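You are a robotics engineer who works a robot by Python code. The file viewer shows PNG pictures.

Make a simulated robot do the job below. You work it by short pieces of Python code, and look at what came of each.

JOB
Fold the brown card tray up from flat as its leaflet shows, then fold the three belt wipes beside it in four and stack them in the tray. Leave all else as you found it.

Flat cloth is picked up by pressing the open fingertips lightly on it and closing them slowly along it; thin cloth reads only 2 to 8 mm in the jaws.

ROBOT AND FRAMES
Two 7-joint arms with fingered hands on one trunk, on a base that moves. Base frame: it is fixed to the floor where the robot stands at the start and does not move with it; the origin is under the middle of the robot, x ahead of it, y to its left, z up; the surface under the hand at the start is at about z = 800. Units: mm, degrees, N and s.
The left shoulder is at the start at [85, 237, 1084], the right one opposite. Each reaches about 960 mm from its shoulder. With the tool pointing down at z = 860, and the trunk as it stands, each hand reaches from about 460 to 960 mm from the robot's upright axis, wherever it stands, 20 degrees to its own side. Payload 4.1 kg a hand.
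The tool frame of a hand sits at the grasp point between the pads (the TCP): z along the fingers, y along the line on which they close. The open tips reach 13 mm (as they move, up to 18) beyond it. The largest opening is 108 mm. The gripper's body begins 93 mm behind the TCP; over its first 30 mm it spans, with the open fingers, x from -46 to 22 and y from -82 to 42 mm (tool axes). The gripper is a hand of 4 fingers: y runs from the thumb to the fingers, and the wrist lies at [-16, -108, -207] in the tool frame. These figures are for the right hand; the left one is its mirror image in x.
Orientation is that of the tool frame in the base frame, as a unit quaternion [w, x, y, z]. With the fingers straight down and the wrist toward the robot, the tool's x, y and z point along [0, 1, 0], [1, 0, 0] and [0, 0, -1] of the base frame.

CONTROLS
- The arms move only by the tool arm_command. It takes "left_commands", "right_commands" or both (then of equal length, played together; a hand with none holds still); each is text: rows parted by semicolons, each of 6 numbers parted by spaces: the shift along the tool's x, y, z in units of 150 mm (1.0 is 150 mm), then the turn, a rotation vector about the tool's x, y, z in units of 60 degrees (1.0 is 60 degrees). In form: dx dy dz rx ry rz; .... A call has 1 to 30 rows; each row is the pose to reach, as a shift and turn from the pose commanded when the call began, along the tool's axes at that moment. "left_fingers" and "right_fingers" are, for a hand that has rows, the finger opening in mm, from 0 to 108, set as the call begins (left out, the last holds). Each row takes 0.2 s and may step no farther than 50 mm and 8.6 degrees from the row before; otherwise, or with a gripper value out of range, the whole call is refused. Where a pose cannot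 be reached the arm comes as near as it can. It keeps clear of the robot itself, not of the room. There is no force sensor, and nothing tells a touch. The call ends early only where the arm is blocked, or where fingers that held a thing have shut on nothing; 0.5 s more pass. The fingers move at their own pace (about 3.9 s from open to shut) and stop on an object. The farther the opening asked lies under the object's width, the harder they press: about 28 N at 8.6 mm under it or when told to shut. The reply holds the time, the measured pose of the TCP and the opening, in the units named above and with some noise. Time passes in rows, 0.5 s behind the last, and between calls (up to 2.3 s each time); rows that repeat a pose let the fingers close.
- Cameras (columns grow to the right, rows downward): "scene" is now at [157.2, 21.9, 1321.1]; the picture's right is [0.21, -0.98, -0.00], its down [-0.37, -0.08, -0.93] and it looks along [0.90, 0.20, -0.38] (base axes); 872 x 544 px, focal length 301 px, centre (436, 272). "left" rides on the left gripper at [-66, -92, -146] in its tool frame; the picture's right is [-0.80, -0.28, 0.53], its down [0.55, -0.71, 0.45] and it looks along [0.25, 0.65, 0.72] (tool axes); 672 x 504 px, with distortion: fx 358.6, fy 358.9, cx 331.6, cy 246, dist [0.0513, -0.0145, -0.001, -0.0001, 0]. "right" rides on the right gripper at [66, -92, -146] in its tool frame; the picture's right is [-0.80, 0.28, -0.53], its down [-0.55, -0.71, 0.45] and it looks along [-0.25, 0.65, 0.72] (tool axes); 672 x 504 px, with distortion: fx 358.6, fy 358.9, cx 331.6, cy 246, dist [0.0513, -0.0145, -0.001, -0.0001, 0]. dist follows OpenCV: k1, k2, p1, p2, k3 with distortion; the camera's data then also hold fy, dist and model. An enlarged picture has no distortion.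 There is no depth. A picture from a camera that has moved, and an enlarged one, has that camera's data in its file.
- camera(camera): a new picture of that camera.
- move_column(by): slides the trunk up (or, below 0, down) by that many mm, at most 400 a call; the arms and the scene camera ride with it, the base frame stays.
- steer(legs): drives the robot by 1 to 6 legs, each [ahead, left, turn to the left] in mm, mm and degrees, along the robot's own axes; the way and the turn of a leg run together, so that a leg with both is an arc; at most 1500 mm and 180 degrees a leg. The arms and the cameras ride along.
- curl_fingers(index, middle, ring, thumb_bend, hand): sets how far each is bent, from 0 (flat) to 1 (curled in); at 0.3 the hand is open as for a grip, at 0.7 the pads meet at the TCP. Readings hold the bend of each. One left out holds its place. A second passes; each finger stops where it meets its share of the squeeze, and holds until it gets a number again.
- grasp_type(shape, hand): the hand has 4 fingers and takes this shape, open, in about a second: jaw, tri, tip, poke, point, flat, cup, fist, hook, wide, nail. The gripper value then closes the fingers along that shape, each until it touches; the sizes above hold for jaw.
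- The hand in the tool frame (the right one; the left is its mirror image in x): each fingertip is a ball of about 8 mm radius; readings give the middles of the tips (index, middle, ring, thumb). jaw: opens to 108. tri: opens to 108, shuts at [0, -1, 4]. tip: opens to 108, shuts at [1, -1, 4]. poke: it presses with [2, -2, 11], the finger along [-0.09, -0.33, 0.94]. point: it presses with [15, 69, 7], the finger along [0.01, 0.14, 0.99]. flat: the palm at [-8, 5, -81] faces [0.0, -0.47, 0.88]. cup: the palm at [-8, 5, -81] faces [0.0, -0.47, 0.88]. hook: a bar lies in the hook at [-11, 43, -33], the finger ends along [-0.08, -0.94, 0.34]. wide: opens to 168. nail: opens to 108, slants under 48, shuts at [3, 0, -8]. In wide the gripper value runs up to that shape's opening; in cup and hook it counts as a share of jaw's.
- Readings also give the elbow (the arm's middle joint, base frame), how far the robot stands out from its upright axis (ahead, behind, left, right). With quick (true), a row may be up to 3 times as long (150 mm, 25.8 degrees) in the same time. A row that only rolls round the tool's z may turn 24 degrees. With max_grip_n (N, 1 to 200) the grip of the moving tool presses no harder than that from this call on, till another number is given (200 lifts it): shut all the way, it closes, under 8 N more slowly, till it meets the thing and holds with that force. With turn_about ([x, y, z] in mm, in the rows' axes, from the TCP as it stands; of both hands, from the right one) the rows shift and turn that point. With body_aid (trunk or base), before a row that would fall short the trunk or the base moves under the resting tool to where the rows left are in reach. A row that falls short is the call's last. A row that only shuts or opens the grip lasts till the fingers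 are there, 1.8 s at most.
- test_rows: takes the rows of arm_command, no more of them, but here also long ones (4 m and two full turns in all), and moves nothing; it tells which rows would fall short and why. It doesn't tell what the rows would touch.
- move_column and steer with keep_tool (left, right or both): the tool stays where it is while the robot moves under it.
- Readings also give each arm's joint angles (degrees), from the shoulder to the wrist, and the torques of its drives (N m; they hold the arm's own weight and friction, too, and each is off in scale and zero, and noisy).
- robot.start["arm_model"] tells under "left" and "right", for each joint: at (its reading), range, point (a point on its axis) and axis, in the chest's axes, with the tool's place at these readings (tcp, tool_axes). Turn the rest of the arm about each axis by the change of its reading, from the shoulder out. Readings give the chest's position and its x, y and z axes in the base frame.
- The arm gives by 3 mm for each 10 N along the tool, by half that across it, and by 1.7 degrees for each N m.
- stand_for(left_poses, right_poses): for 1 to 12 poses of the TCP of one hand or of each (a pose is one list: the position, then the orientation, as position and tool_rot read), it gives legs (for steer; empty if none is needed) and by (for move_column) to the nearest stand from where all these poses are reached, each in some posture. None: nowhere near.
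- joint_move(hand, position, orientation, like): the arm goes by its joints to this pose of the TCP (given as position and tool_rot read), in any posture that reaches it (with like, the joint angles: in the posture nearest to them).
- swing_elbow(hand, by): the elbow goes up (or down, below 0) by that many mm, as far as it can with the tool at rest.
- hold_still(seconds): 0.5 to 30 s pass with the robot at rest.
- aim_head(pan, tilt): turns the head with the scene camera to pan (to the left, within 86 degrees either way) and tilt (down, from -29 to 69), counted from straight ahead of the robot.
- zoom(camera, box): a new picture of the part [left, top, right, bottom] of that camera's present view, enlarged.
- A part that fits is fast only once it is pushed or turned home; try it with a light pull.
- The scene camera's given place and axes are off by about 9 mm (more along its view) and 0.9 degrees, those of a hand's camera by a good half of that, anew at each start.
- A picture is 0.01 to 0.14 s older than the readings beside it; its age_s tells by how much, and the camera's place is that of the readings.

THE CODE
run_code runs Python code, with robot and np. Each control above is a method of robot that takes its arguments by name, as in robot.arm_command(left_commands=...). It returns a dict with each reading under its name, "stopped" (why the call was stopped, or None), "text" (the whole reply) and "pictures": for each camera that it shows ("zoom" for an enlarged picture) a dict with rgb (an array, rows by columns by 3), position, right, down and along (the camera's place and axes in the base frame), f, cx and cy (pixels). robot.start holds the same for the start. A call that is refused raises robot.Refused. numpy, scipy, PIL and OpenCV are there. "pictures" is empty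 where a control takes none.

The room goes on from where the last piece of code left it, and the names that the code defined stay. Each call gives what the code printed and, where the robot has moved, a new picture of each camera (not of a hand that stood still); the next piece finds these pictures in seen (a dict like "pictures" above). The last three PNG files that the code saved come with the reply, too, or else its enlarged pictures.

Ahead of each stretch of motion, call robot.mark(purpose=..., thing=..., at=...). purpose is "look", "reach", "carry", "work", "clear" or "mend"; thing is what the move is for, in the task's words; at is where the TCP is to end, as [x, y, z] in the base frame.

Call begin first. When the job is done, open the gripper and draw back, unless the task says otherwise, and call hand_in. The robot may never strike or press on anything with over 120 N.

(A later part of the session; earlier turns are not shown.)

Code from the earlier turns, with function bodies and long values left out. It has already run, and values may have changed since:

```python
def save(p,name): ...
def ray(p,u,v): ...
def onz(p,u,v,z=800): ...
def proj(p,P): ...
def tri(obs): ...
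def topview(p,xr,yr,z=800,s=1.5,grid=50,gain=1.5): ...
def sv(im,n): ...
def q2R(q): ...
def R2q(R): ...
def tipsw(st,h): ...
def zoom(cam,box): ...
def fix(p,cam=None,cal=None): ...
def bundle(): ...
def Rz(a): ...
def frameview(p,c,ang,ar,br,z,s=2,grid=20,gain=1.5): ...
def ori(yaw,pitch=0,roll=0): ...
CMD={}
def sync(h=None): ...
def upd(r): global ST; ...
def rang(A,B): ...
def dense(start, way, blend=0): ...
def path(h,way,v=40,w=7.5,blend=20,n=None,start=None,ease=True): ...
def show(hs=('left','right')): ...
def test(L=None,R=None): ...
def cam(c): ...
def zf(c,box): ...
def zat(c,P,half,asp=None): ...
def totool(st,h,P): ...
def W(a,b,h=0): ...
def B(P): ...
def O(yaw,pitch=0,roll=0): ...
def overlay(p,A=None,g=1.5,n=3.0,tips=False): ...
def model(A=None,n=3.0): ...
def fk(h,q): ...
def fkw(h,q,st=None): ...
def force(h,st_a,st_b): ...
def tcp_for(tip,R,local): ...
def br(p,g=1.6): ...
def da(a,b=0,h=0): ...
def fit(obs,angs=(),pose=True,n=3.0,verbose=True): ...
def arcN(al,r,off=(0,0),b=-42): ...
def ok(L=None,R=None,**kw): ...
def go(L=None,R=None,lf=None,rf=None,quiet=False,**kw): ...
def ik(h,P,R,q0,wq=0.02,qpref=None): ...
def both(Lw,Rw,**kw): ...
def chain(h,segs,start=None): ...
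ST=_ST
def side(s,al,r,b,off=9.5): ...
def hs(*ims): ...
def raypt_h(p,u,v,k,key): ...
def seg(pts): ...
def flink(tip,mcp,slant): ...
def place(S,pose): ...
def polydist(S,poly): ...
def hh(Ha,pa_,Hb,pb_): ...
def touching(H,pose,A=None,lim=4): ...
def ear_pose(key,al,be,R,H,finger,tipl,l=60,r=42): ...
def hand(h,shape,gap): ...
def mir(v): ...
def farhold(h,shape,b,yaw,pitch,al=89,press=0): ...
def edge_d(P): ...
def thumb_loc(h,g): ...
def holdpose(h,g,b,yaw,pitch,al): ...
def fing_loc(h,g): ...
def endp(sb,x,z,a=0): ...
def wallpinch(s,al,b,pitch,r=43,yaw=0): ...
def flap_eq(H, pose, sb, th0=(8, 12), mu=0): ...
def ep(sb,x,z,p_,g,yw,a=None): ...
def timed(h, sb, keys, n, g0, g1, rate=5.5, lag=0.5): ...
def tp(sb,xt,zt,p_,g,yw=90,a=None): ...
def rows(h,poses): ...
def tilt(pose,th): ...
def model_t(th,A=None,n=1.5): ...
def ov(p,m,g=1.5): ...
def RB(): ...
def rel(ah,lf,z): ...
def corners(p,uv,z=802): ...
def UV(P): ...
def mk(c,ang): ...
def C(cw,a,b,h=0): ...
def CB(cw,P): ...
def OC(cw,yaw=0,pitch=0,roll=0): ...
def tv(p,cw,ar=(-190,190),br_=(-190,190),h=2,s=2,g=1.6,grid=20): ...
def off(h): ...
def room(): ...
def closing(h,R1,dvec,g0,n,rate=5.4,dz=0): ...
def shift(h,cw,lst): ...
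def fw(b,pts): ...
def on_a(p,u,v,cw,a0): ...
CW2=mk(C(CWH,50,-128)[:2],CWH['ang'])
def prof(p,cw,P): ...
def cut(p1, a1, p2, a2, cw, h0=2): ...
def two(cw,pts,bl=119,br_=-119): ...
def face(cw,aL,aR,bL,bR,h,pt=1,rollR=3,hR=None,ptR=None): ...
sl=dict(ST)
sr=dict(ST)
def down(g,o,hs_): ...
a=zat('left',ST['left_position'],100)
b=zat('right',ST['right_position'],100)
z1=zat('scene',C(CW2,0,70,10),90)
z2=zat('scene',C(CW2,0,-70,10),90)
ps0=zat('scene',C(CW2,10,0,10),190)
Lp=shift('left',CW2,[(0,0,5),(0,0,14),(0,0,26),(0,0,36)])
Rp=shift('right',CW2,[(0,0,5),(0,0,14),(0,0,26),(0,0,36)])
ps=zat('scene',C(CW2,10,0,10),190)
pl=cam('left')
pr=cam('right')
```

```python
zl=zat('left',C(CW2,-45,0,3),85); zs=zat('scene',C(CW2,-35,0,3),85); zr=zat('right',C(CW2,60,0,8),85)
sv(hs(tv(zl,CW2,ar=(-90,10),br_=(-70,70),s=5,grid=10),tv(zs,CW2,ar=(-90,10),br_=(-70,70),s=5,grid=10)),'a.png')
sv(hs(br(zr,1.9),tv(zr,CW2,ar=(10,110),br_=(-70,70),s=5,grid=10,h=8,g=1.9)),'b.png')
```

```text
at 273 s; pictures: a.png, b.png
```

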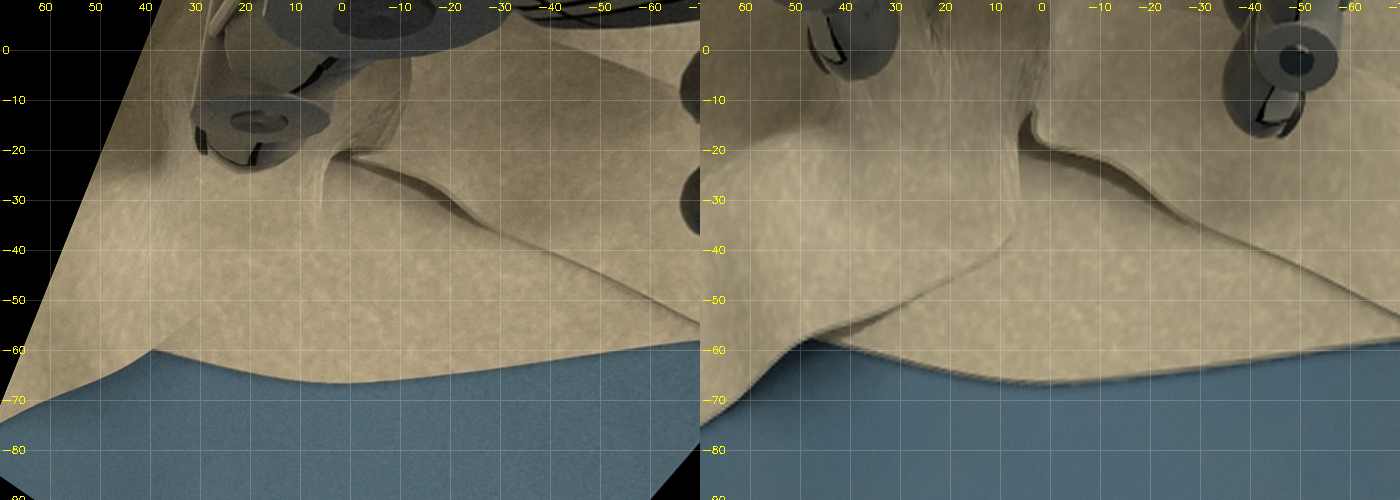

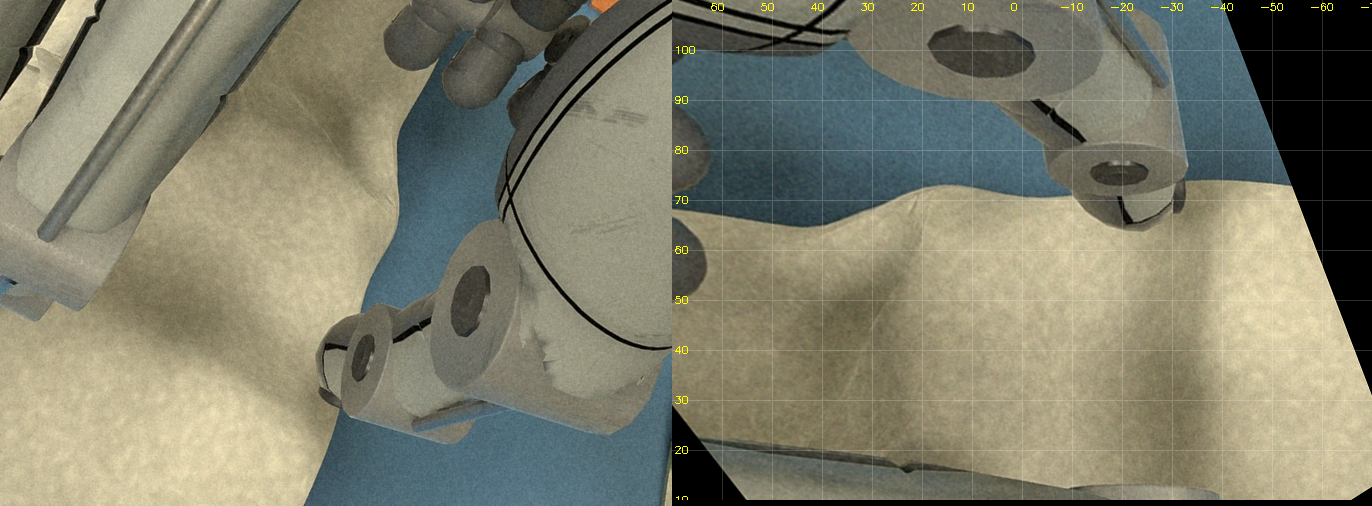

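```python
Lg=(C(CW2,-53,-2,24),OC(CW2,-86,2)); Rg=(C(CW2,62,0,30),OC(CW2,93,0.8,1))
print(hh(hand('left','jaw',40),Lg,hand('right','jaw',50),Rg))
Lp,Rp=both([Lg],[Rg],v=12)
oL,oR=off('left'),off('right')
Lp=[(P-oL*t,R) for (P,R),t in zip(Lp,np.linspace(0.3,1,len(Lp)))]+down(Lg,oL,(18,13.5,11,10))
Rp=[(P-oR*t,R) for (P,R),t in zip(Rp,np.linspace(0.3,1,len(Rp)))]+down(Rg,oR,(24,18,14,12.5))
robot.mark(purpose='mend',thing='white belt wipe, lower layer and crease',at=Lp[-1][0].round().tolist())
go(Lp,Rp,lf=40,rf=50)
print(force('left',sl,ST),force('right',sr,ST))
print(CB(CW2,tipsw(ST,'left')).round(1),CB(CW2,tipsw(ST,'right')).round(1))
ps0=zat('scene',C(CW2,10,0,10),190)
Lp=closing('left',Lg[1],Rz(CW2['ang'])@np.array([0,-6.,0]),40,10); Rp=closing('right',Rg[1],[0,0,0],50,10)
try: go(Lp,Rp,lf=0,rf=0)
except RuntimeError as e: print(e); sync()
print(CB(CW2,tipsw(ST,'left')).round(1),CB(CW2,tipsw(ST,'right')).round(1))
ps=zat('scene',C(CW2,10,0,10),190); sv(hs(br(ps0,1.7),br(ps,1.7)),'c.png')
a=zat('left',ST['left_position'],90); b=zat('right',ST['right_position'],90)
sv(hs(br(a,1.6),br(b,1.8)),'a.png')
```

```text
52.164947859254255
TEXT: ["left joints allow a turn about the tool's z of: [70.0, -120.0]", "right joints allow a turn about the tool's z of: [80.0, -10.0]"]
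left pos [462.2 292.8 814.1] err [-0.2  0.7  4.3] aerr 0.3 gap 41.6 q [38.2, 22.7, -35.6, 97.0, 64.6, -78.1, -33.4] elb [150.0, 562.0, 947.0]
   tips [[-8.4, 28.9, 4.5], [10.2, 26.3, 4.1], [27.8, 28.6, -0.1], [1.6, -29.4, 3.3]] tq [16.52, 2.48, 5.08, 5.25, -0.11, 0.3, 0.1]
right pos [574.3 314.8 815.5] err [-0.6  2.3  3.2] aerr 0.2 gap 49.9 q [66.4, 16.6, -55.9, 53.1, 94.2, -65.3, -56.8] elb [347.0, -1.0, 1082.0]
   tips [[9.3, 31.5, 4.1], [-10.3, 33.6, 3.8], [-27.0, 34.1, 1.8], [-2.4, -32.7, 3.2]] tq [22.28, 4.82, 5.71, 2.11, -1.09, 0.13, 0.13]
[-0.7  2.3  9.3] [-0.6 -0.1  7.4]
[[-59.3 -32.9  10.5]
 [-40.9 -29.   10.8]
 [-23.2 -29.9  15.1]
 [-53.5  26.    9.9]] [[ 50.2  31.7  12.1]
 [ 69.7  34.8  12.1]
 [ 86.3  36.1  13.9]
 [ 65.2 -31.8  11.7]]
STOPPED: stopped in row 10 (left hand): the held thing left the tool; the commanded pose is now the measured one
TEXT: ["left joints allow a turn about the tool's z of: [70.0, -120.0]", "right joints allow a turn about the tool's z of: [70.0, -10.0]", 'stopped in row 10 (left hand): the held thing left the tool; the commanded pose is now the measured one']
left pos [463.1 288.4 811.8] err [-0.3  2.2  2. ] aerr 0.3 gap 0.0 q [38.2, 22.2, -35.8, 96.7, 64.5, -77.9, -33.3] elb [151.0, 559.0, 946.0]
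   tips [[-7.6, -0.2, 2.5], [10.6, -5.9, 1.5], [27.8, 0.5, 1.2], [-1.9, -7.8, 0.2]] tq [18.91, 3.27, 7.29, 7.75, -0.26, 0.81, 0.12]
right pos [575.1 314.3 815.2] err [0.2 1.8 2.9] aerr 0.3 gap 0.0 q [66.4, 16.8, -56.2, 53.8, 93.8, -65.3, -56.1] elb [347.0, -2.0, 1082.0]
   tips [[8.6, 8.2, 4.9], [-9.3, -6.4, -0.2], [-27.2, -0.6, 0.0], [2.2, -4.0, 1.2]] tq [24.26, 5.14, 7.54, 3.34, -0.5, 0.25, 0.25]
stopped
[[-60.4  -8.3   9.3]
 [-42.7  -1.2  10. ]
 [-25.   -6.4  10.5]
 [-55.3  -0.2  11.3]] [[52.8  7.8 10.5]
 [71.5 -5.9 15.2]
 [89.1  0.8 14.8]
 [59.9 -4.1 14. ]]
at 281 s; pictures: scene, right, left, c.png, a.png
```

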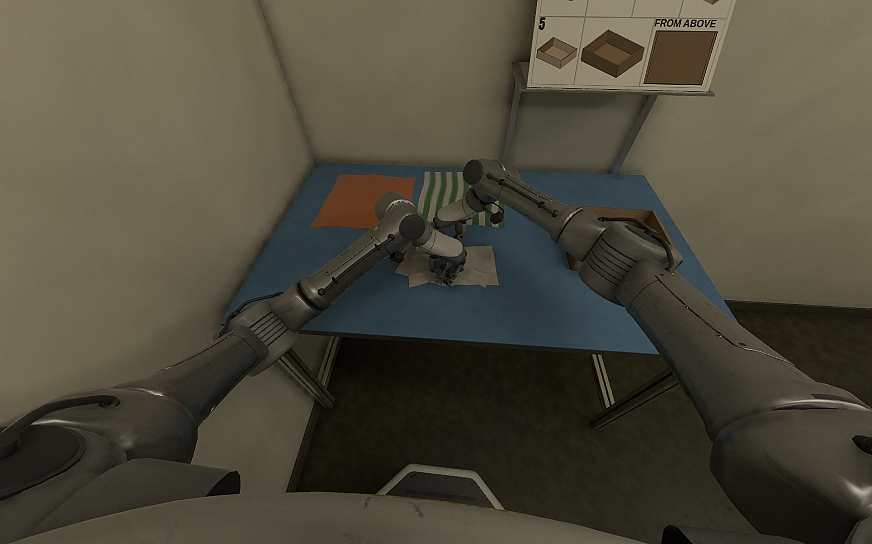

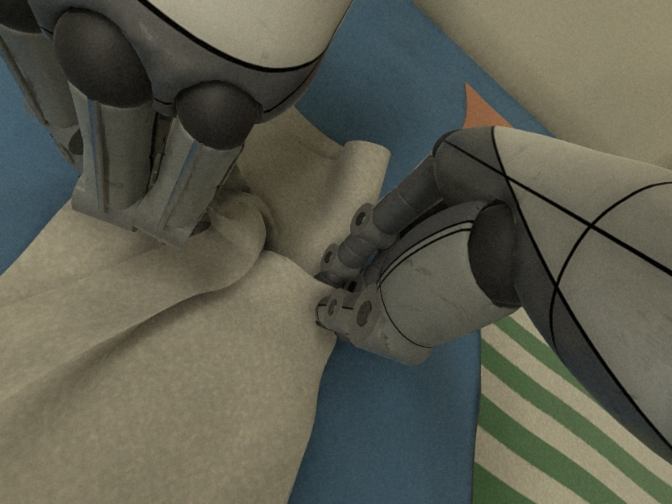

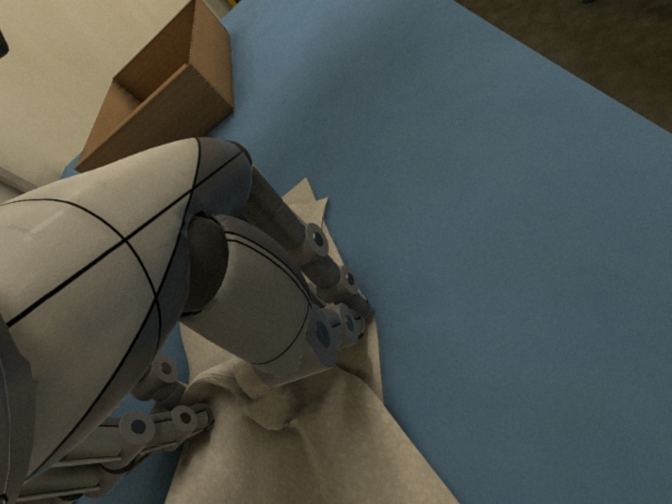

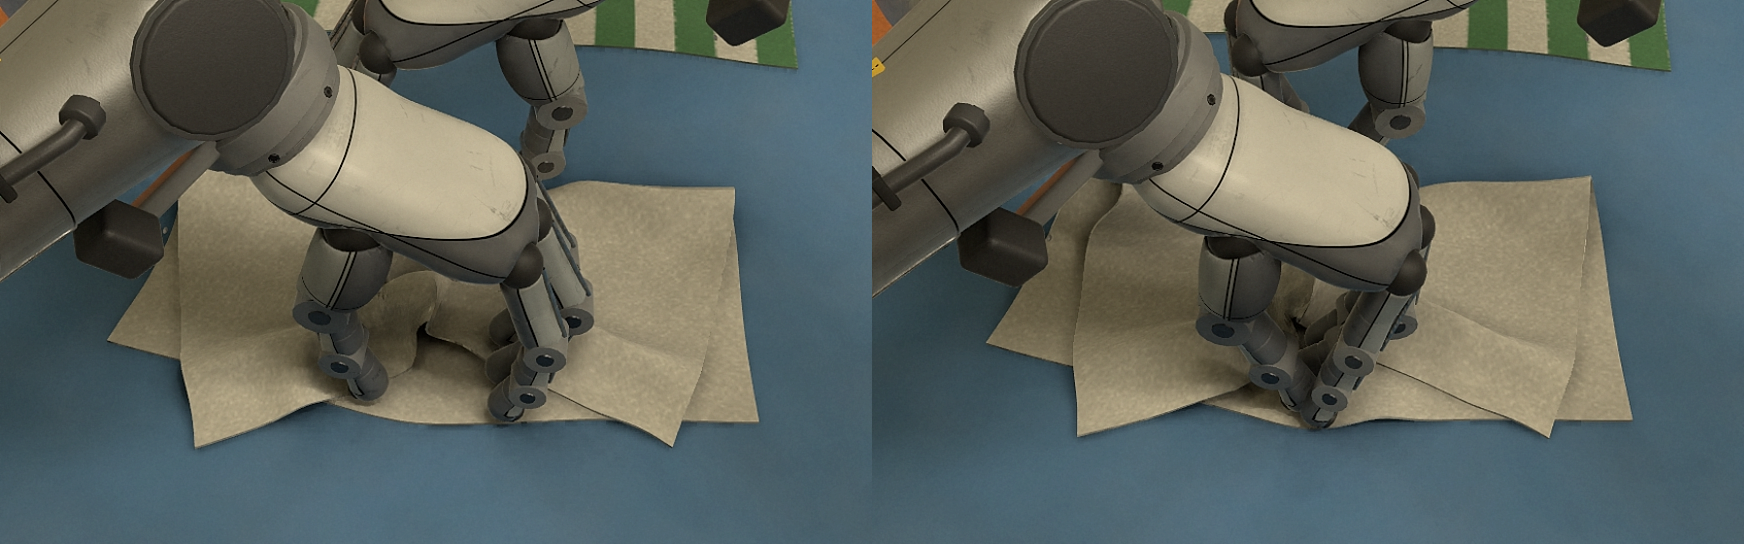

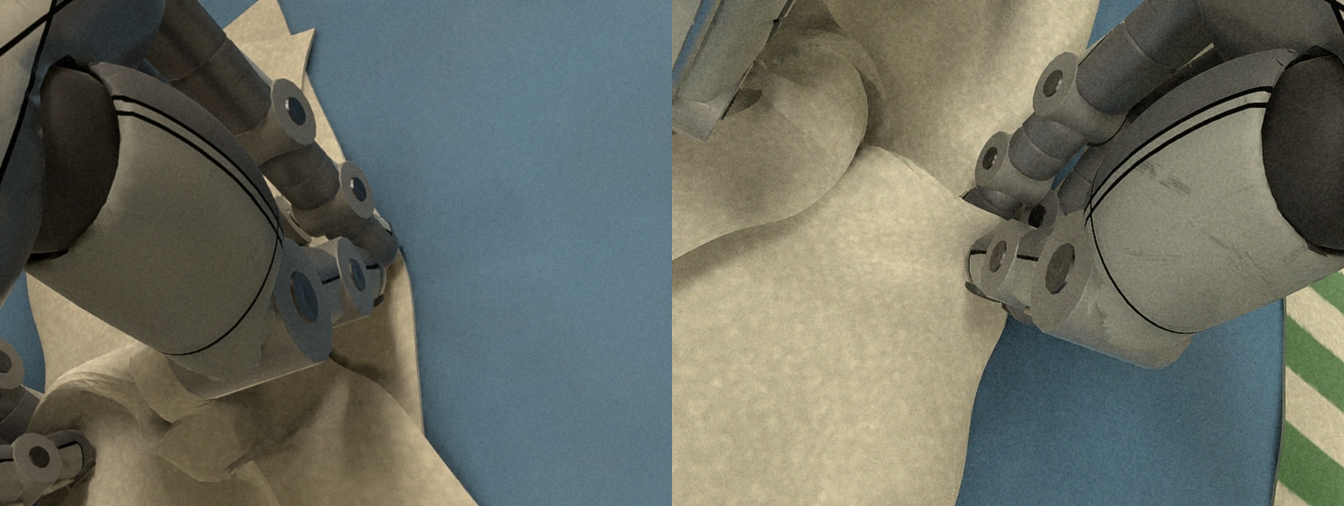

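```python
Lp=path('left',[(C(CW2,-56,-2,30),OC(CW2,-88,1)),(C(CW2,-62,0,66),OC(CW2,-90,0))],v=9,blend=6,n=10)
Rp=path('right',[(C(CW2,62,0,30),OC(CW2,91,0,1)),(C(CW2,62,0,72),OC(CW2,90,0,1))],v=9,blend=6,n=10)
robot.mark(purpose='work',thing='white belt wipe, second fold',at=Rp[-1][0].round().tolist())
try: go(Lp,Rp,lf=80)
except RuntimeError as e: print(e); sync()
ps=zat('scene',C(CW2,10,0,20),190); sv(br(ps,1.7),'c.png')
a=zat('left',C(CW2,-10,0,15),130); b=zat('right',C(CW2,10,0,25),130)
sv(hs(br(a,1.6),br(b,1.8)),'a.png')
```

```text
TEXT: ["left joints allow a turn about the tool's z of: [70.0, -130.0]", "right joints allow a turn about the tool's z of: [70.0, -20.0]"]
left pos [453.1 294.5 865.5] err [ 0.3 -0.2 -0.5] aerr 0.3 gap 79.4 q [42.0, 24.8, -34.7, 102.1, 68.8, -84.3, -30.9] elb [168.0, 573.0, 970.0]
   tips [[-9.6, 47.8, 4.0], [9.1, 46.5, 5.7], [26.4, 48.6, -0.2], [5.5, -48.4, 2.8]] tq [20.3, 3.28, 7.87, 7.05, -0.27, 0.79, 0.07]
right pos [575.6 313.2 871.4] err [ 0.4 -1.1 -0.6] aerr 0.2 gap 0.0 q [68.2, 21.2, -55.4, 63.0, 92.2, -66.9, -45.7] elb [357.0, -26.0, 1103.0]
   tips [[8.6, 8.2, 4.9], [-9.8, -7.6, 0.6], [-27.2, -0.6, 0.0], [2.2, -4.0, 1.2]] tq [25.58, 5.64, 8.98, 2.98, -0.71, 0.32, 0.24]
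at 284 s; pictures: scene, right, left, c.png, a.png
```

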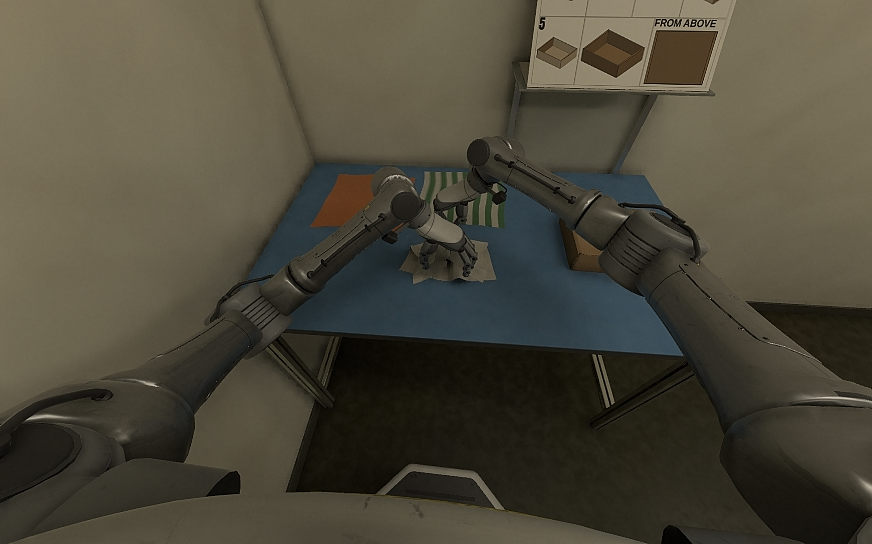

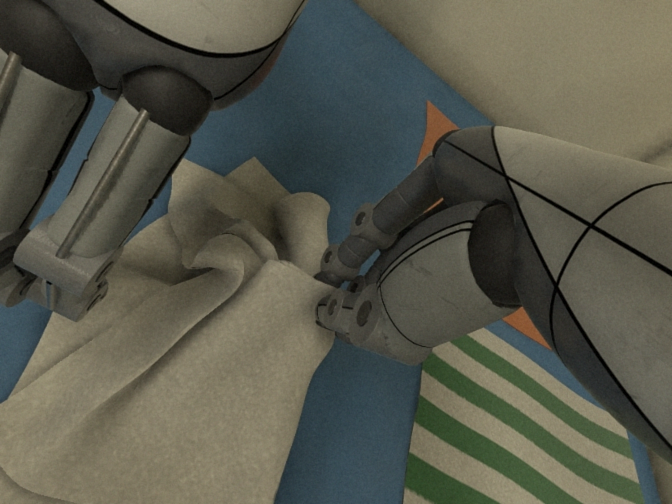

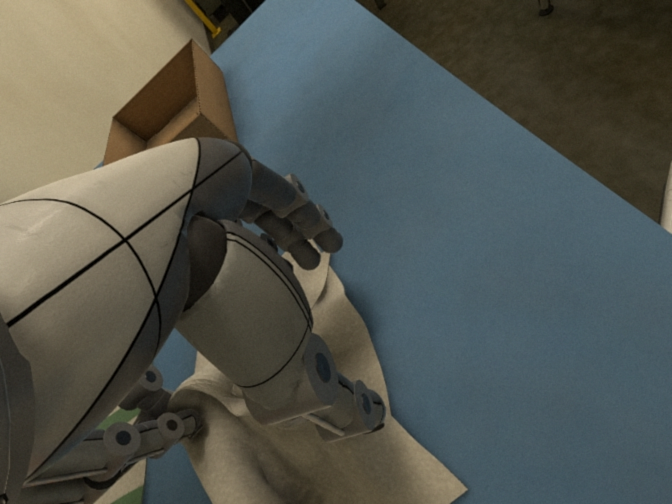

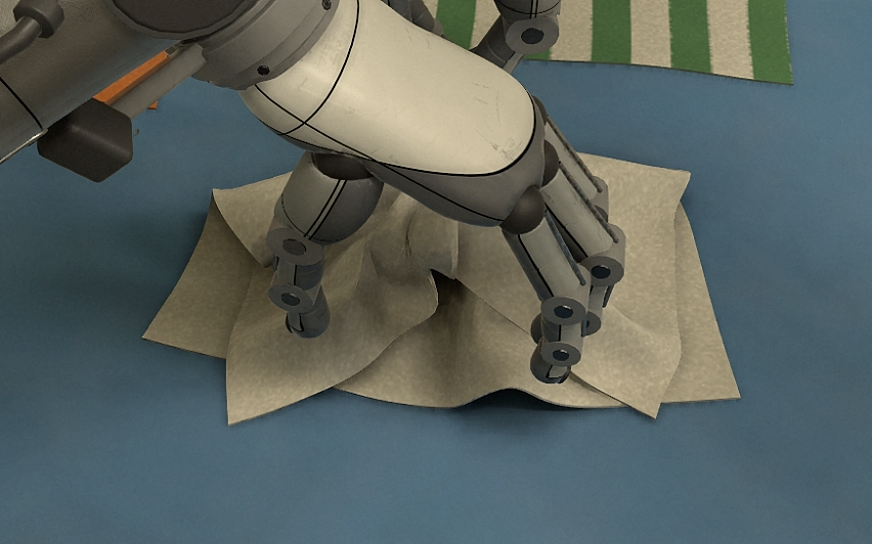

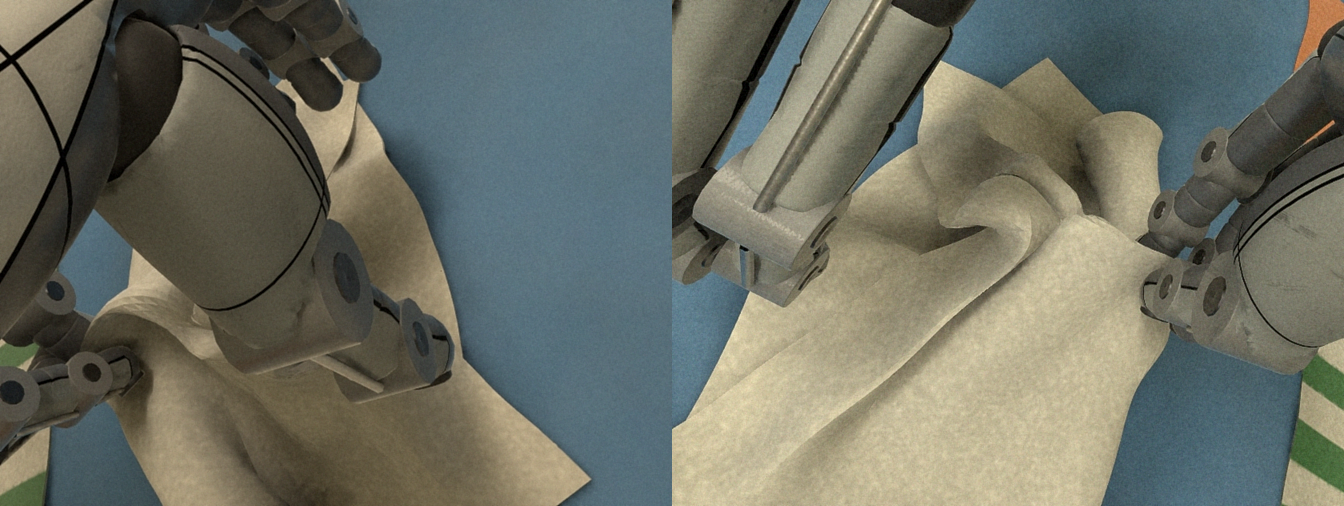

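```python
zl=zat('left',C(CW2,-45,0,3),110); zs=zat('scene',C(CW2,-35,0,3),100)
sv(hs(tv(zl,CW2,ar=(-90,20),br_=(-90,80),s=5,grid=10),tv(zs,CW2,ar=(-90,20),br_=(-90,80),s=5,grid=10)),'a.png')
sv(tv(ps,CW2,ar=(-110,130)),'b.png')
```

```text
at 284 s; pictures: a.png, b.png
```

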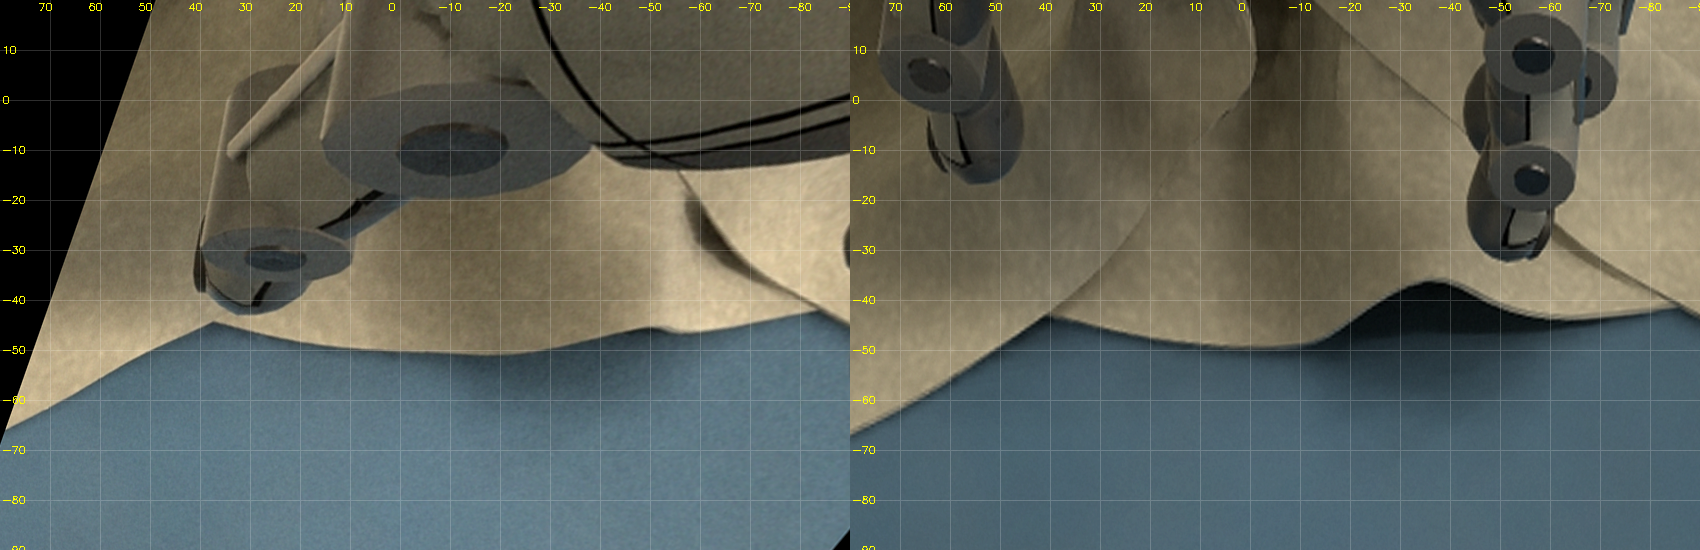

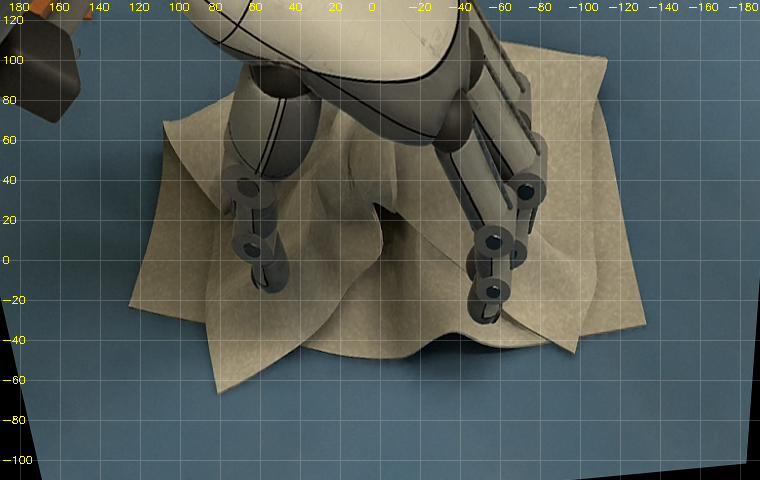

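```python
Lg=(C(CW2,-38,-11,26),OC(CW2,-85,0))
print(hh(hand('left','jaw',61),Lg,hand('right','jaw',0),CMD['right']))
oL=np.array([-0.3,1.0,0])
Lp=path('left',[(C(CW2,-42,-10,42)-oL,OC(CW2,-86,0)),(Lg[0]-oL,Lg[1])],v=14,blend=6)+down(Lg,oL,(19,14,11.5,10.5))
robot.mark(purpose='reach',thing='white belt wipe, lower layer at the middle',at=Lp[-1][0].round().tolist())
go(L=Lp,lf=61)
print(force('left',sl,ST),CB(CW2,tipsw(ST,'left')).round(1))
ps0=zat('scene',C(CW2,-10,0,10),150)
Lp=closing('left',Lg[1],Rz(CW2['ang'])@np.array([0,24.,0]),61,13,rate=5)
try: go(L=Lp,lf=0)
except RuntimeError as e: print(e); sync('left')
print(CB(CW2,tipsw(ST,'left')).round(1))
ps=zat('scene',C(CW2,-10,0,10),150); sv(hs(br(ps0,1.7),br(ps,1.7)),'c.png')
a=zat('left',ST['left_position'],90); sv(br(a,1.6),'a.png')
```

```text
37.984466660134046
TEXT: ["left joints allow a turn about the tool's z of: [30.0, -120.0]"]
left pos [479.  286.5 812.8] err [ 0.5 -0.1  2.3] aerr 0.5 gap 60.3 q [40.8, 21.5, -37.1, 93.5, 63.4, -77.5, -32.6] elb [165.0, 552.0, 956.0]
   tips [[-8.9, 37.7, 3.9], [9.1, 37.2, 3.8], [27.1, 38.9, 0.2], [4.7, -38.0, 3.3]] tq [17.34, 3.02, 5.49, 5.75, -0.53, 0.24, -0.02]
[-1.1  0.3  7.4] [[-42.9 -50.6   8.9]
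 [-25.  -48.5   9.1]
 [ -7.  -48.6  12.9]
 [-36.   26.    9.5]]
TEXT: ["left joints allow a turn about the tool's z of: [50.0, -130.0]"]
left pos [476.  309.1 813.6] err [ 1.3 -1.2  3.1] aerr 0.5 gap 27.8 q [39.9, 23.7, -36.0, 94.7, 65.1, -78.0, -34.0] elb [158.0, 568.0, 957.0]
   tips [[-8.5, 30.5, 4.4], [9.7, 29.0, 3.6], [27.5, 1.9, 1.2], [-0.2, -13.8, 2.2]] tq [16.83, 4.65, 5.31, 5.38, -0.45, 0.09, 0.13]
[[-42.6 -20.5   9.2]
 [-24.6 -17.5  10.1]
 [ -9.2  11.   12.6]
 [-38.2  24.3  11.4]]
at 290 s; pictures: scene, left, c.png, a.png
```

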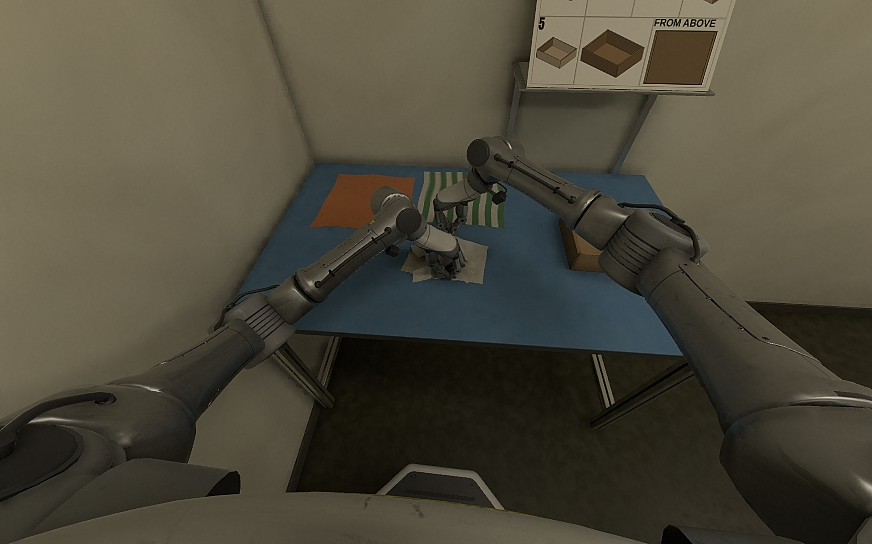

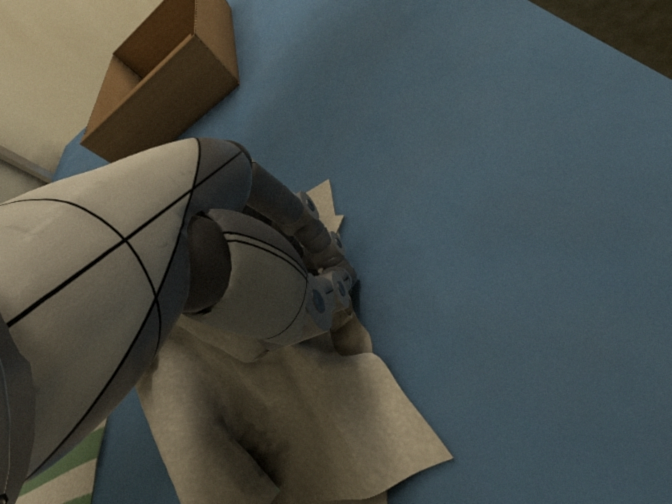

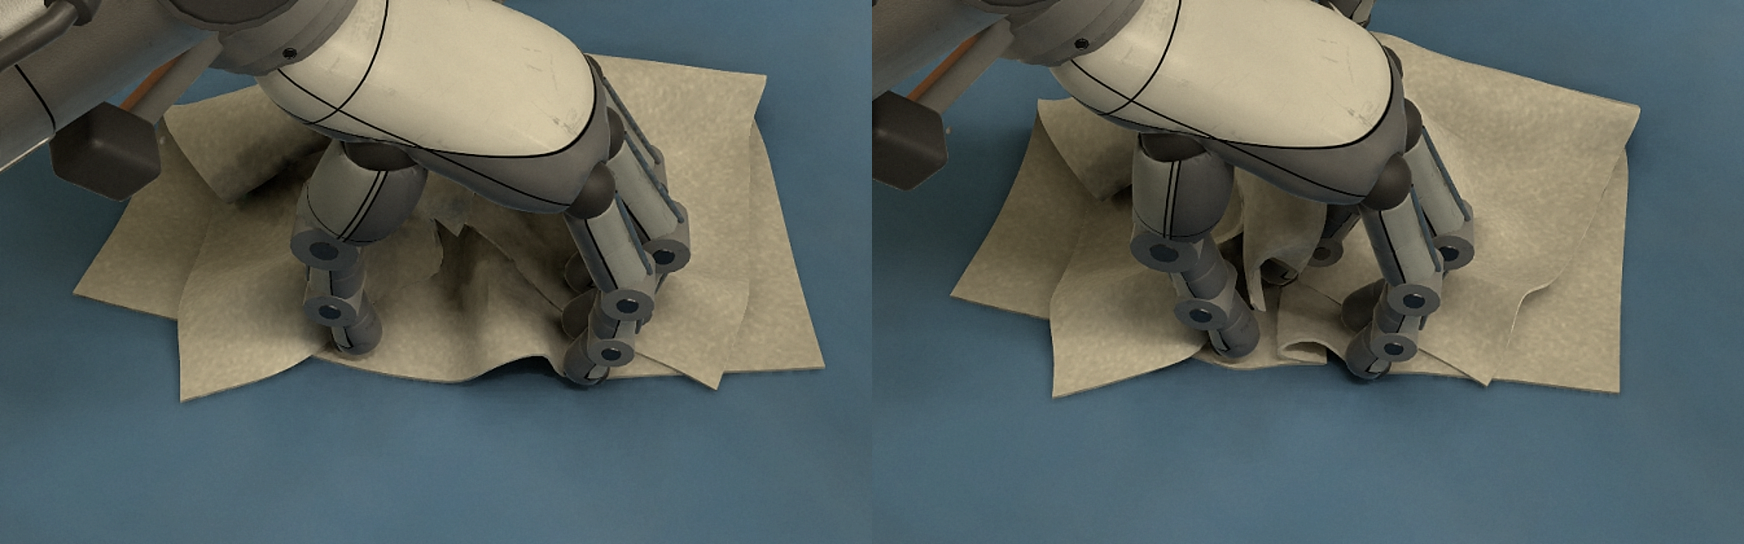

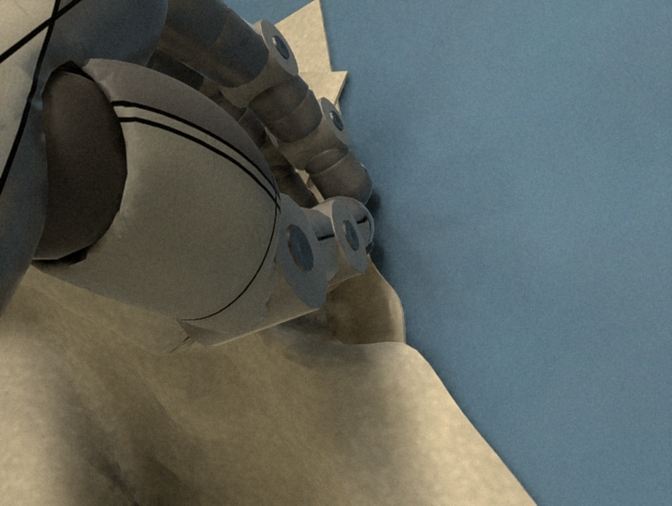

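```python
Lp=shift('left',CW2,[(0,0.5,1),(0,1.5,1.6),(0,2.5,2),(0,3,2.2),(0,3,2.4),(0,3,2.6),(0,3,2.8)])
try: go(L=Lp,lf=0)
except RuntimeError as e: print(e); sync('left')
print(CB(CW2,tipsw(ST,'left')).round(1))
ps=zat('scene',C(CW2,-20,10,10),110); a=zat('left',ST['left_position'],70); sv(hs(br(ps,1.8),br(a,1.7)),'a.png')
```

```text
TEXT: ["left joints allow a turn about the tool's z of: [50.0, -130.0]"]
left pos [474.4 312.7 813. ] err [ 0.1 -0.6 -0.3] aerr 0.3 gap 8.7 q [39.7, 24.1, -35.9, 95.1, 65.2, -78.3, -33.8] elb [156.0, 570.0, 957.0]
   tips [[-8.3, 22.2, 3.7], [9.6, 12.0, 0.8], [27.6, 16.6, -0.1], [-6.2, 16.3, -5.4]] tq [20.7, 4.77, 6.91, 6.68, -0.19, 0.44, 0.09]
[[-44.1  -8.5   9.2]
 [-27.2   3.3  12.2]
 [ -8.8   0.3  13.2]
 [-42.5  -2.4  18.3]]
at 292 s; pictures: scene, left, a.png
```

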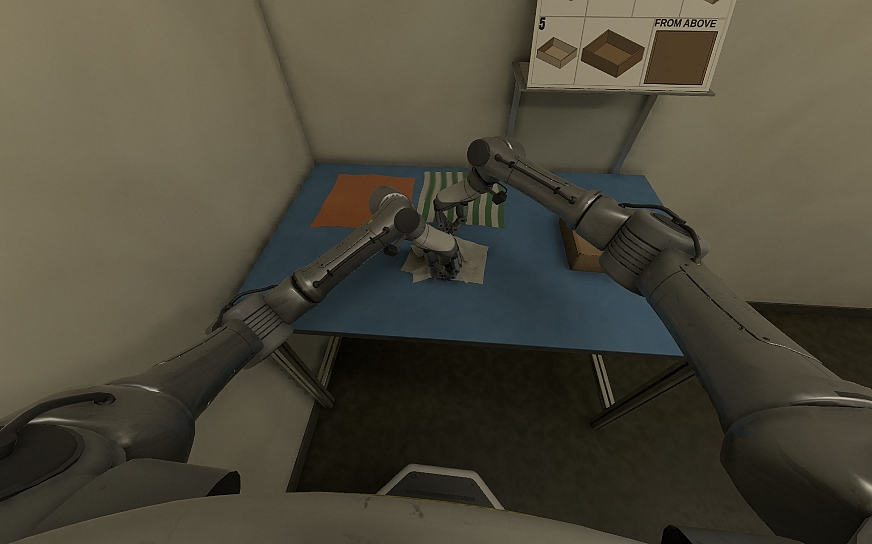

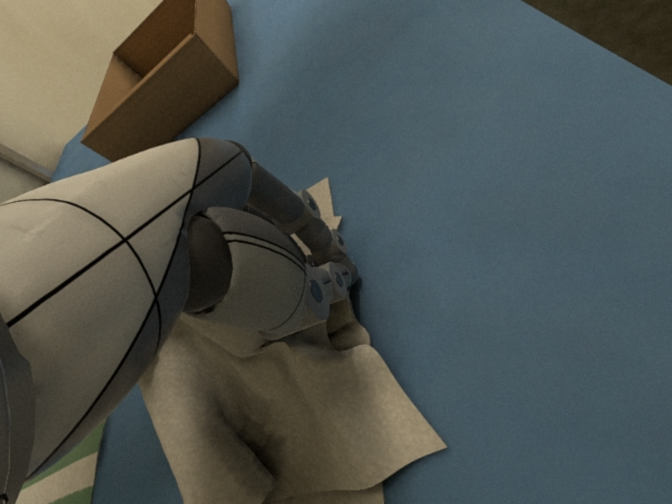

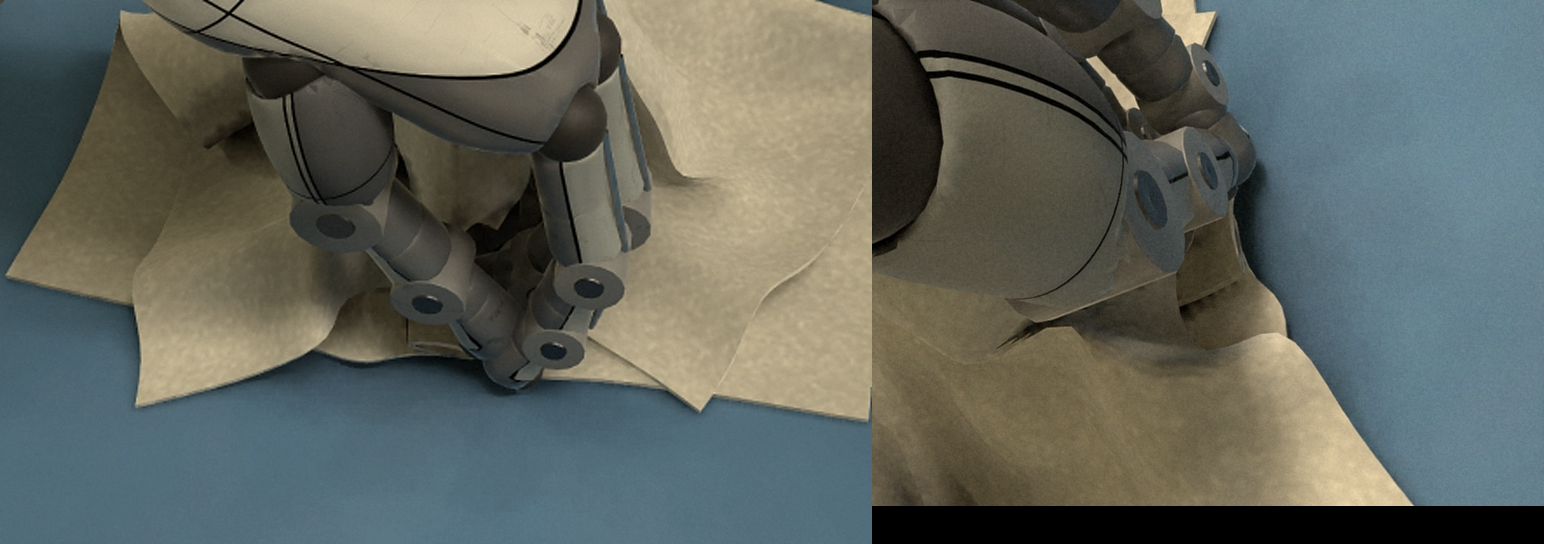

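```python
Lp=[(CMD['left'][0]+[0,0,d],CMD['left'][1]) for d in (1.5,4,9)]
Lp+=path('left',[(C(CW2,-38,18,45),OC(CW2,-85,0)),(C(CW2,-30,70,85),OC(CW2,-55,0))],start=Lp[-1],v=22,w=8,blend=10)
Rp=[(C(CW2,a_,0,h),OC(CW2,90,0,1)) for a_,h in ((63,64),(66,50),(69,38),(71,30))]
print(len(Lp))
robot.mark(purpose='mend',thing='white belt wipe, crumpled half fold',at=C(CW2,70,-100,85).round().tolist())
go(Lp[:4],Rp,lf=40,quiet=True)
Rq=[(C(CW2,71,0,h),OC(CW2,90,0,1)) for h in (30,32,38)]
Rq+=path('right',[(C(CW2,71,-4,62),OC(CW2,88,0,1)),(C(CW2,62,-70,90),OC(CW2,55,0,0))],start=Rq[-1],v=22,w=8,blend=10)
Lq=path('left',[(C(CW2,-38,18,45),OC(CW2,-85,0)),(C(CW2,-25,75,85),OC(CW2,-50,0)),(C(CW2,10,120,90),OC(CW2,-25,0))],v=22,w=8,blend=10,n=len(Rq))
print([round(hh(hand('left','jaw',40),Lq[min(i,len(Lq)-1)],hand('right','jaw',40),Rq[min(i,len(Rq)-1)])) for i in range(max(len(Lq),len(Rq)))])
go(Lq,Rq,rf=40); room()
ps=zat('scene',C(CW2,10,0,20),190); sv(br(ps,1.7),'c.png')
pl=cam('left'); pr=cam('right')
sv(hs(tv(pl,CW2,ar=(-110,140)),tv(pr,CW2,ar=(-110,140))),'b.png')
```

```text
9
TEXT: ["left joints allow a turn about the tool's z of: [70.0, -140.0]", "right joints allow a turn about the tool's z of: [80.0, -10.0]"]
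[46, 43, 35, 29, 28, 40, 57, 72, 96, 109]
TEXT: ["left joints allow a turn about the tool's z of: [200.0, -100.0]", "right joints allow a turn about the tool's z of: [160.0, -70.0]"]
left pos [504.8 424.5 889.5] err [-0.1 -0.1 -0.5] aerr 0.3 gap 38.9 q [33.9, 25.5, -26.3, 107.8, 30.5, -86.0, 20.0] elb [124.0, 586.0, 937.0]
   tips [[-10.1, 26.7, 3.2], [9.7, 26.5, 3.9], [27.6, 27.5, -0.3], [2.4, -27.7, 2.8]] tq [18.83, 5.11, 6.22, 7.96, -1.02, 0.94, 0.11]
right pos [585.7 243.5 889.7] err [-0.6 -1.7 -0.3] aerr 0.3 gap 40.0 q [60.5, 36.0, -58.7, 89.5, 66.2, -56.2, 5.5] elb [340.0, -136.0, 1087.0]
   tips [[7.7, 28.1, 3.7], [-9.9, 27.9, 4.5], [-26.8, 28.4, -0.3], [-1.8, -28.5, 3.2]] tq [23.48, 6.32, 10.89, 2.71, -1.6, 0.44, 0.2]
elbows [[-125.0, 1034.0], [-38.0, 286.0]] 937.0 1087.0 stands out [790.0, 290.0, 440.0, 460.0]
at 296 s; pictures: scene, right, left, c.png, b.png
```

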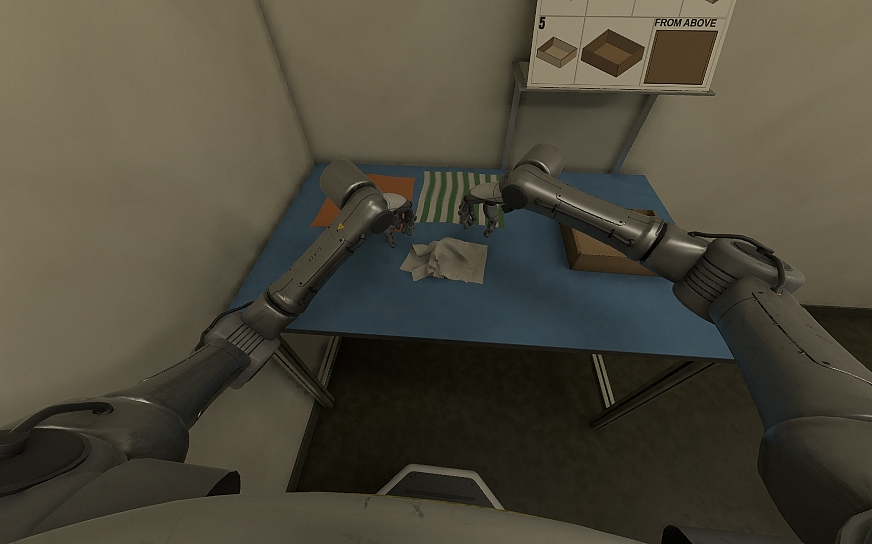

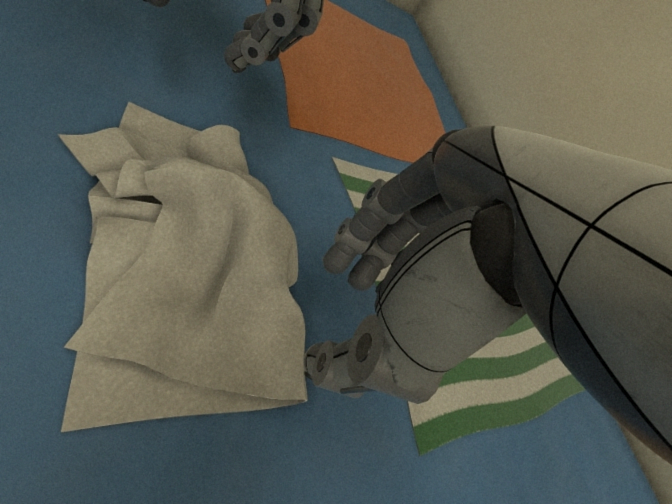

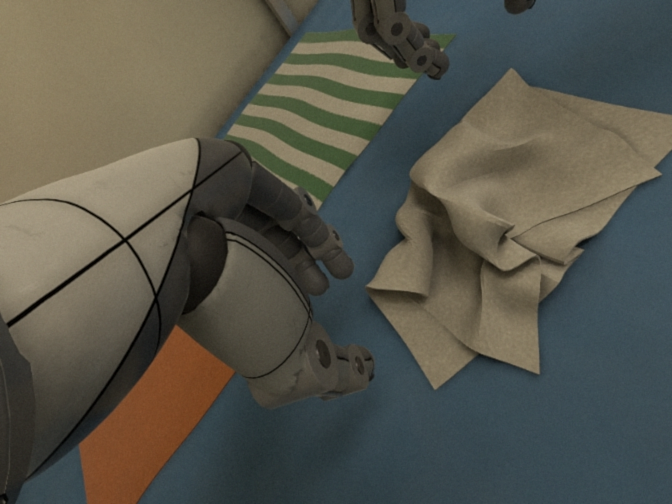

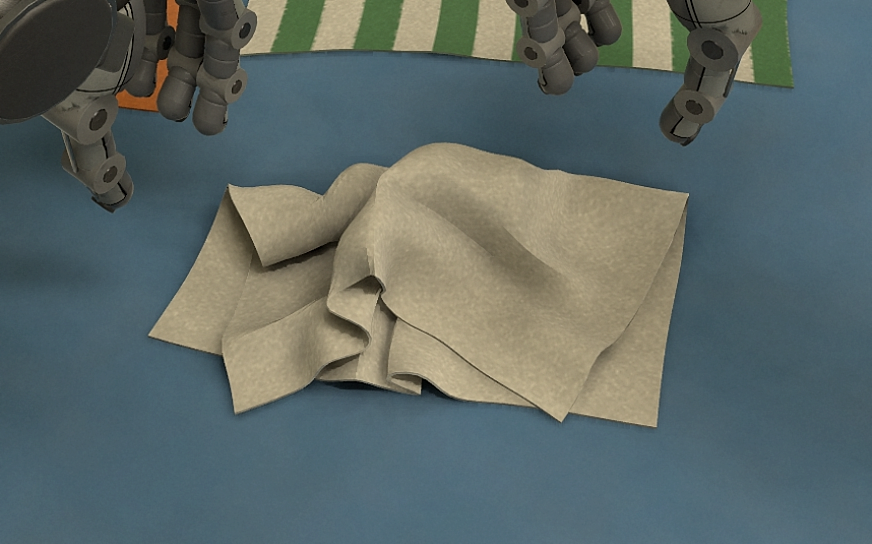

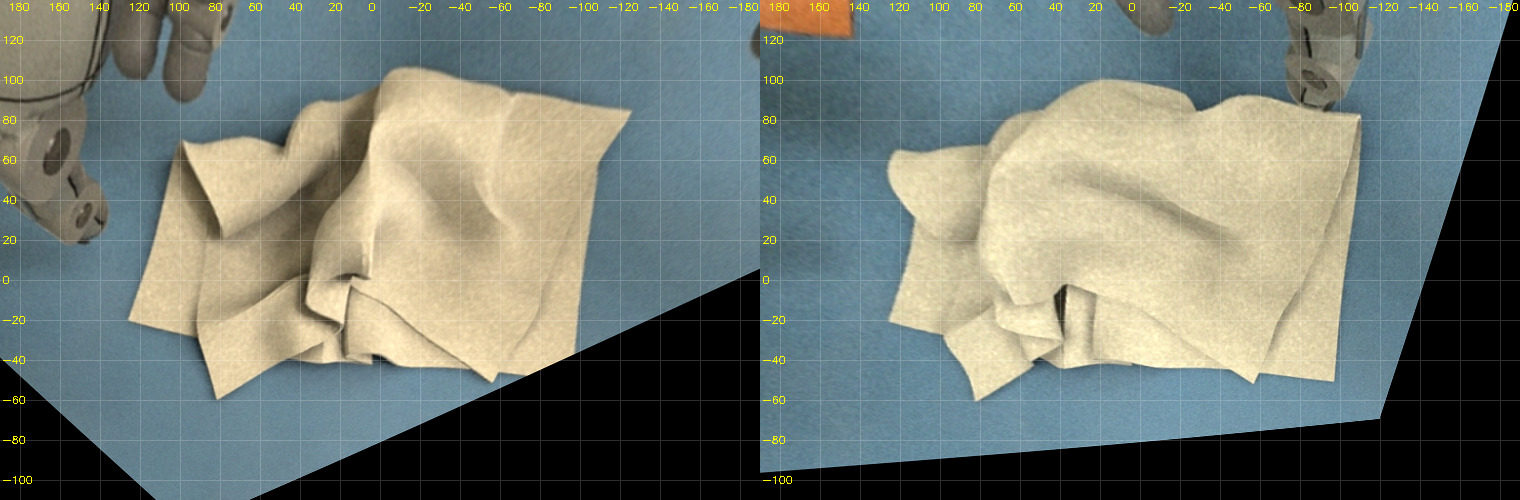

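```python
zl=zat('left',C(CW2,-20,50,8),95); zr=zat('right',C(CW2,-20,-20,8),110); zs=zat('scene',C(CW2,-20,10,8),120)
kw=dict(ar=(-75,45),br_=(-105,115),s=4,grid=10)
sv(hs(tv(zl,CW2,**kw),tv(zr,CW2,g=1.9,**kw)),'a.png'); sv(hs(tv(zs,CW2,**kw),br(zs,1.7)),'b.png'); sv(hs(br(zl,1.6),br(zr,1.9)),'c.png')
```

```text
at 296 s; pictures: a.png, b.png, c.png
```

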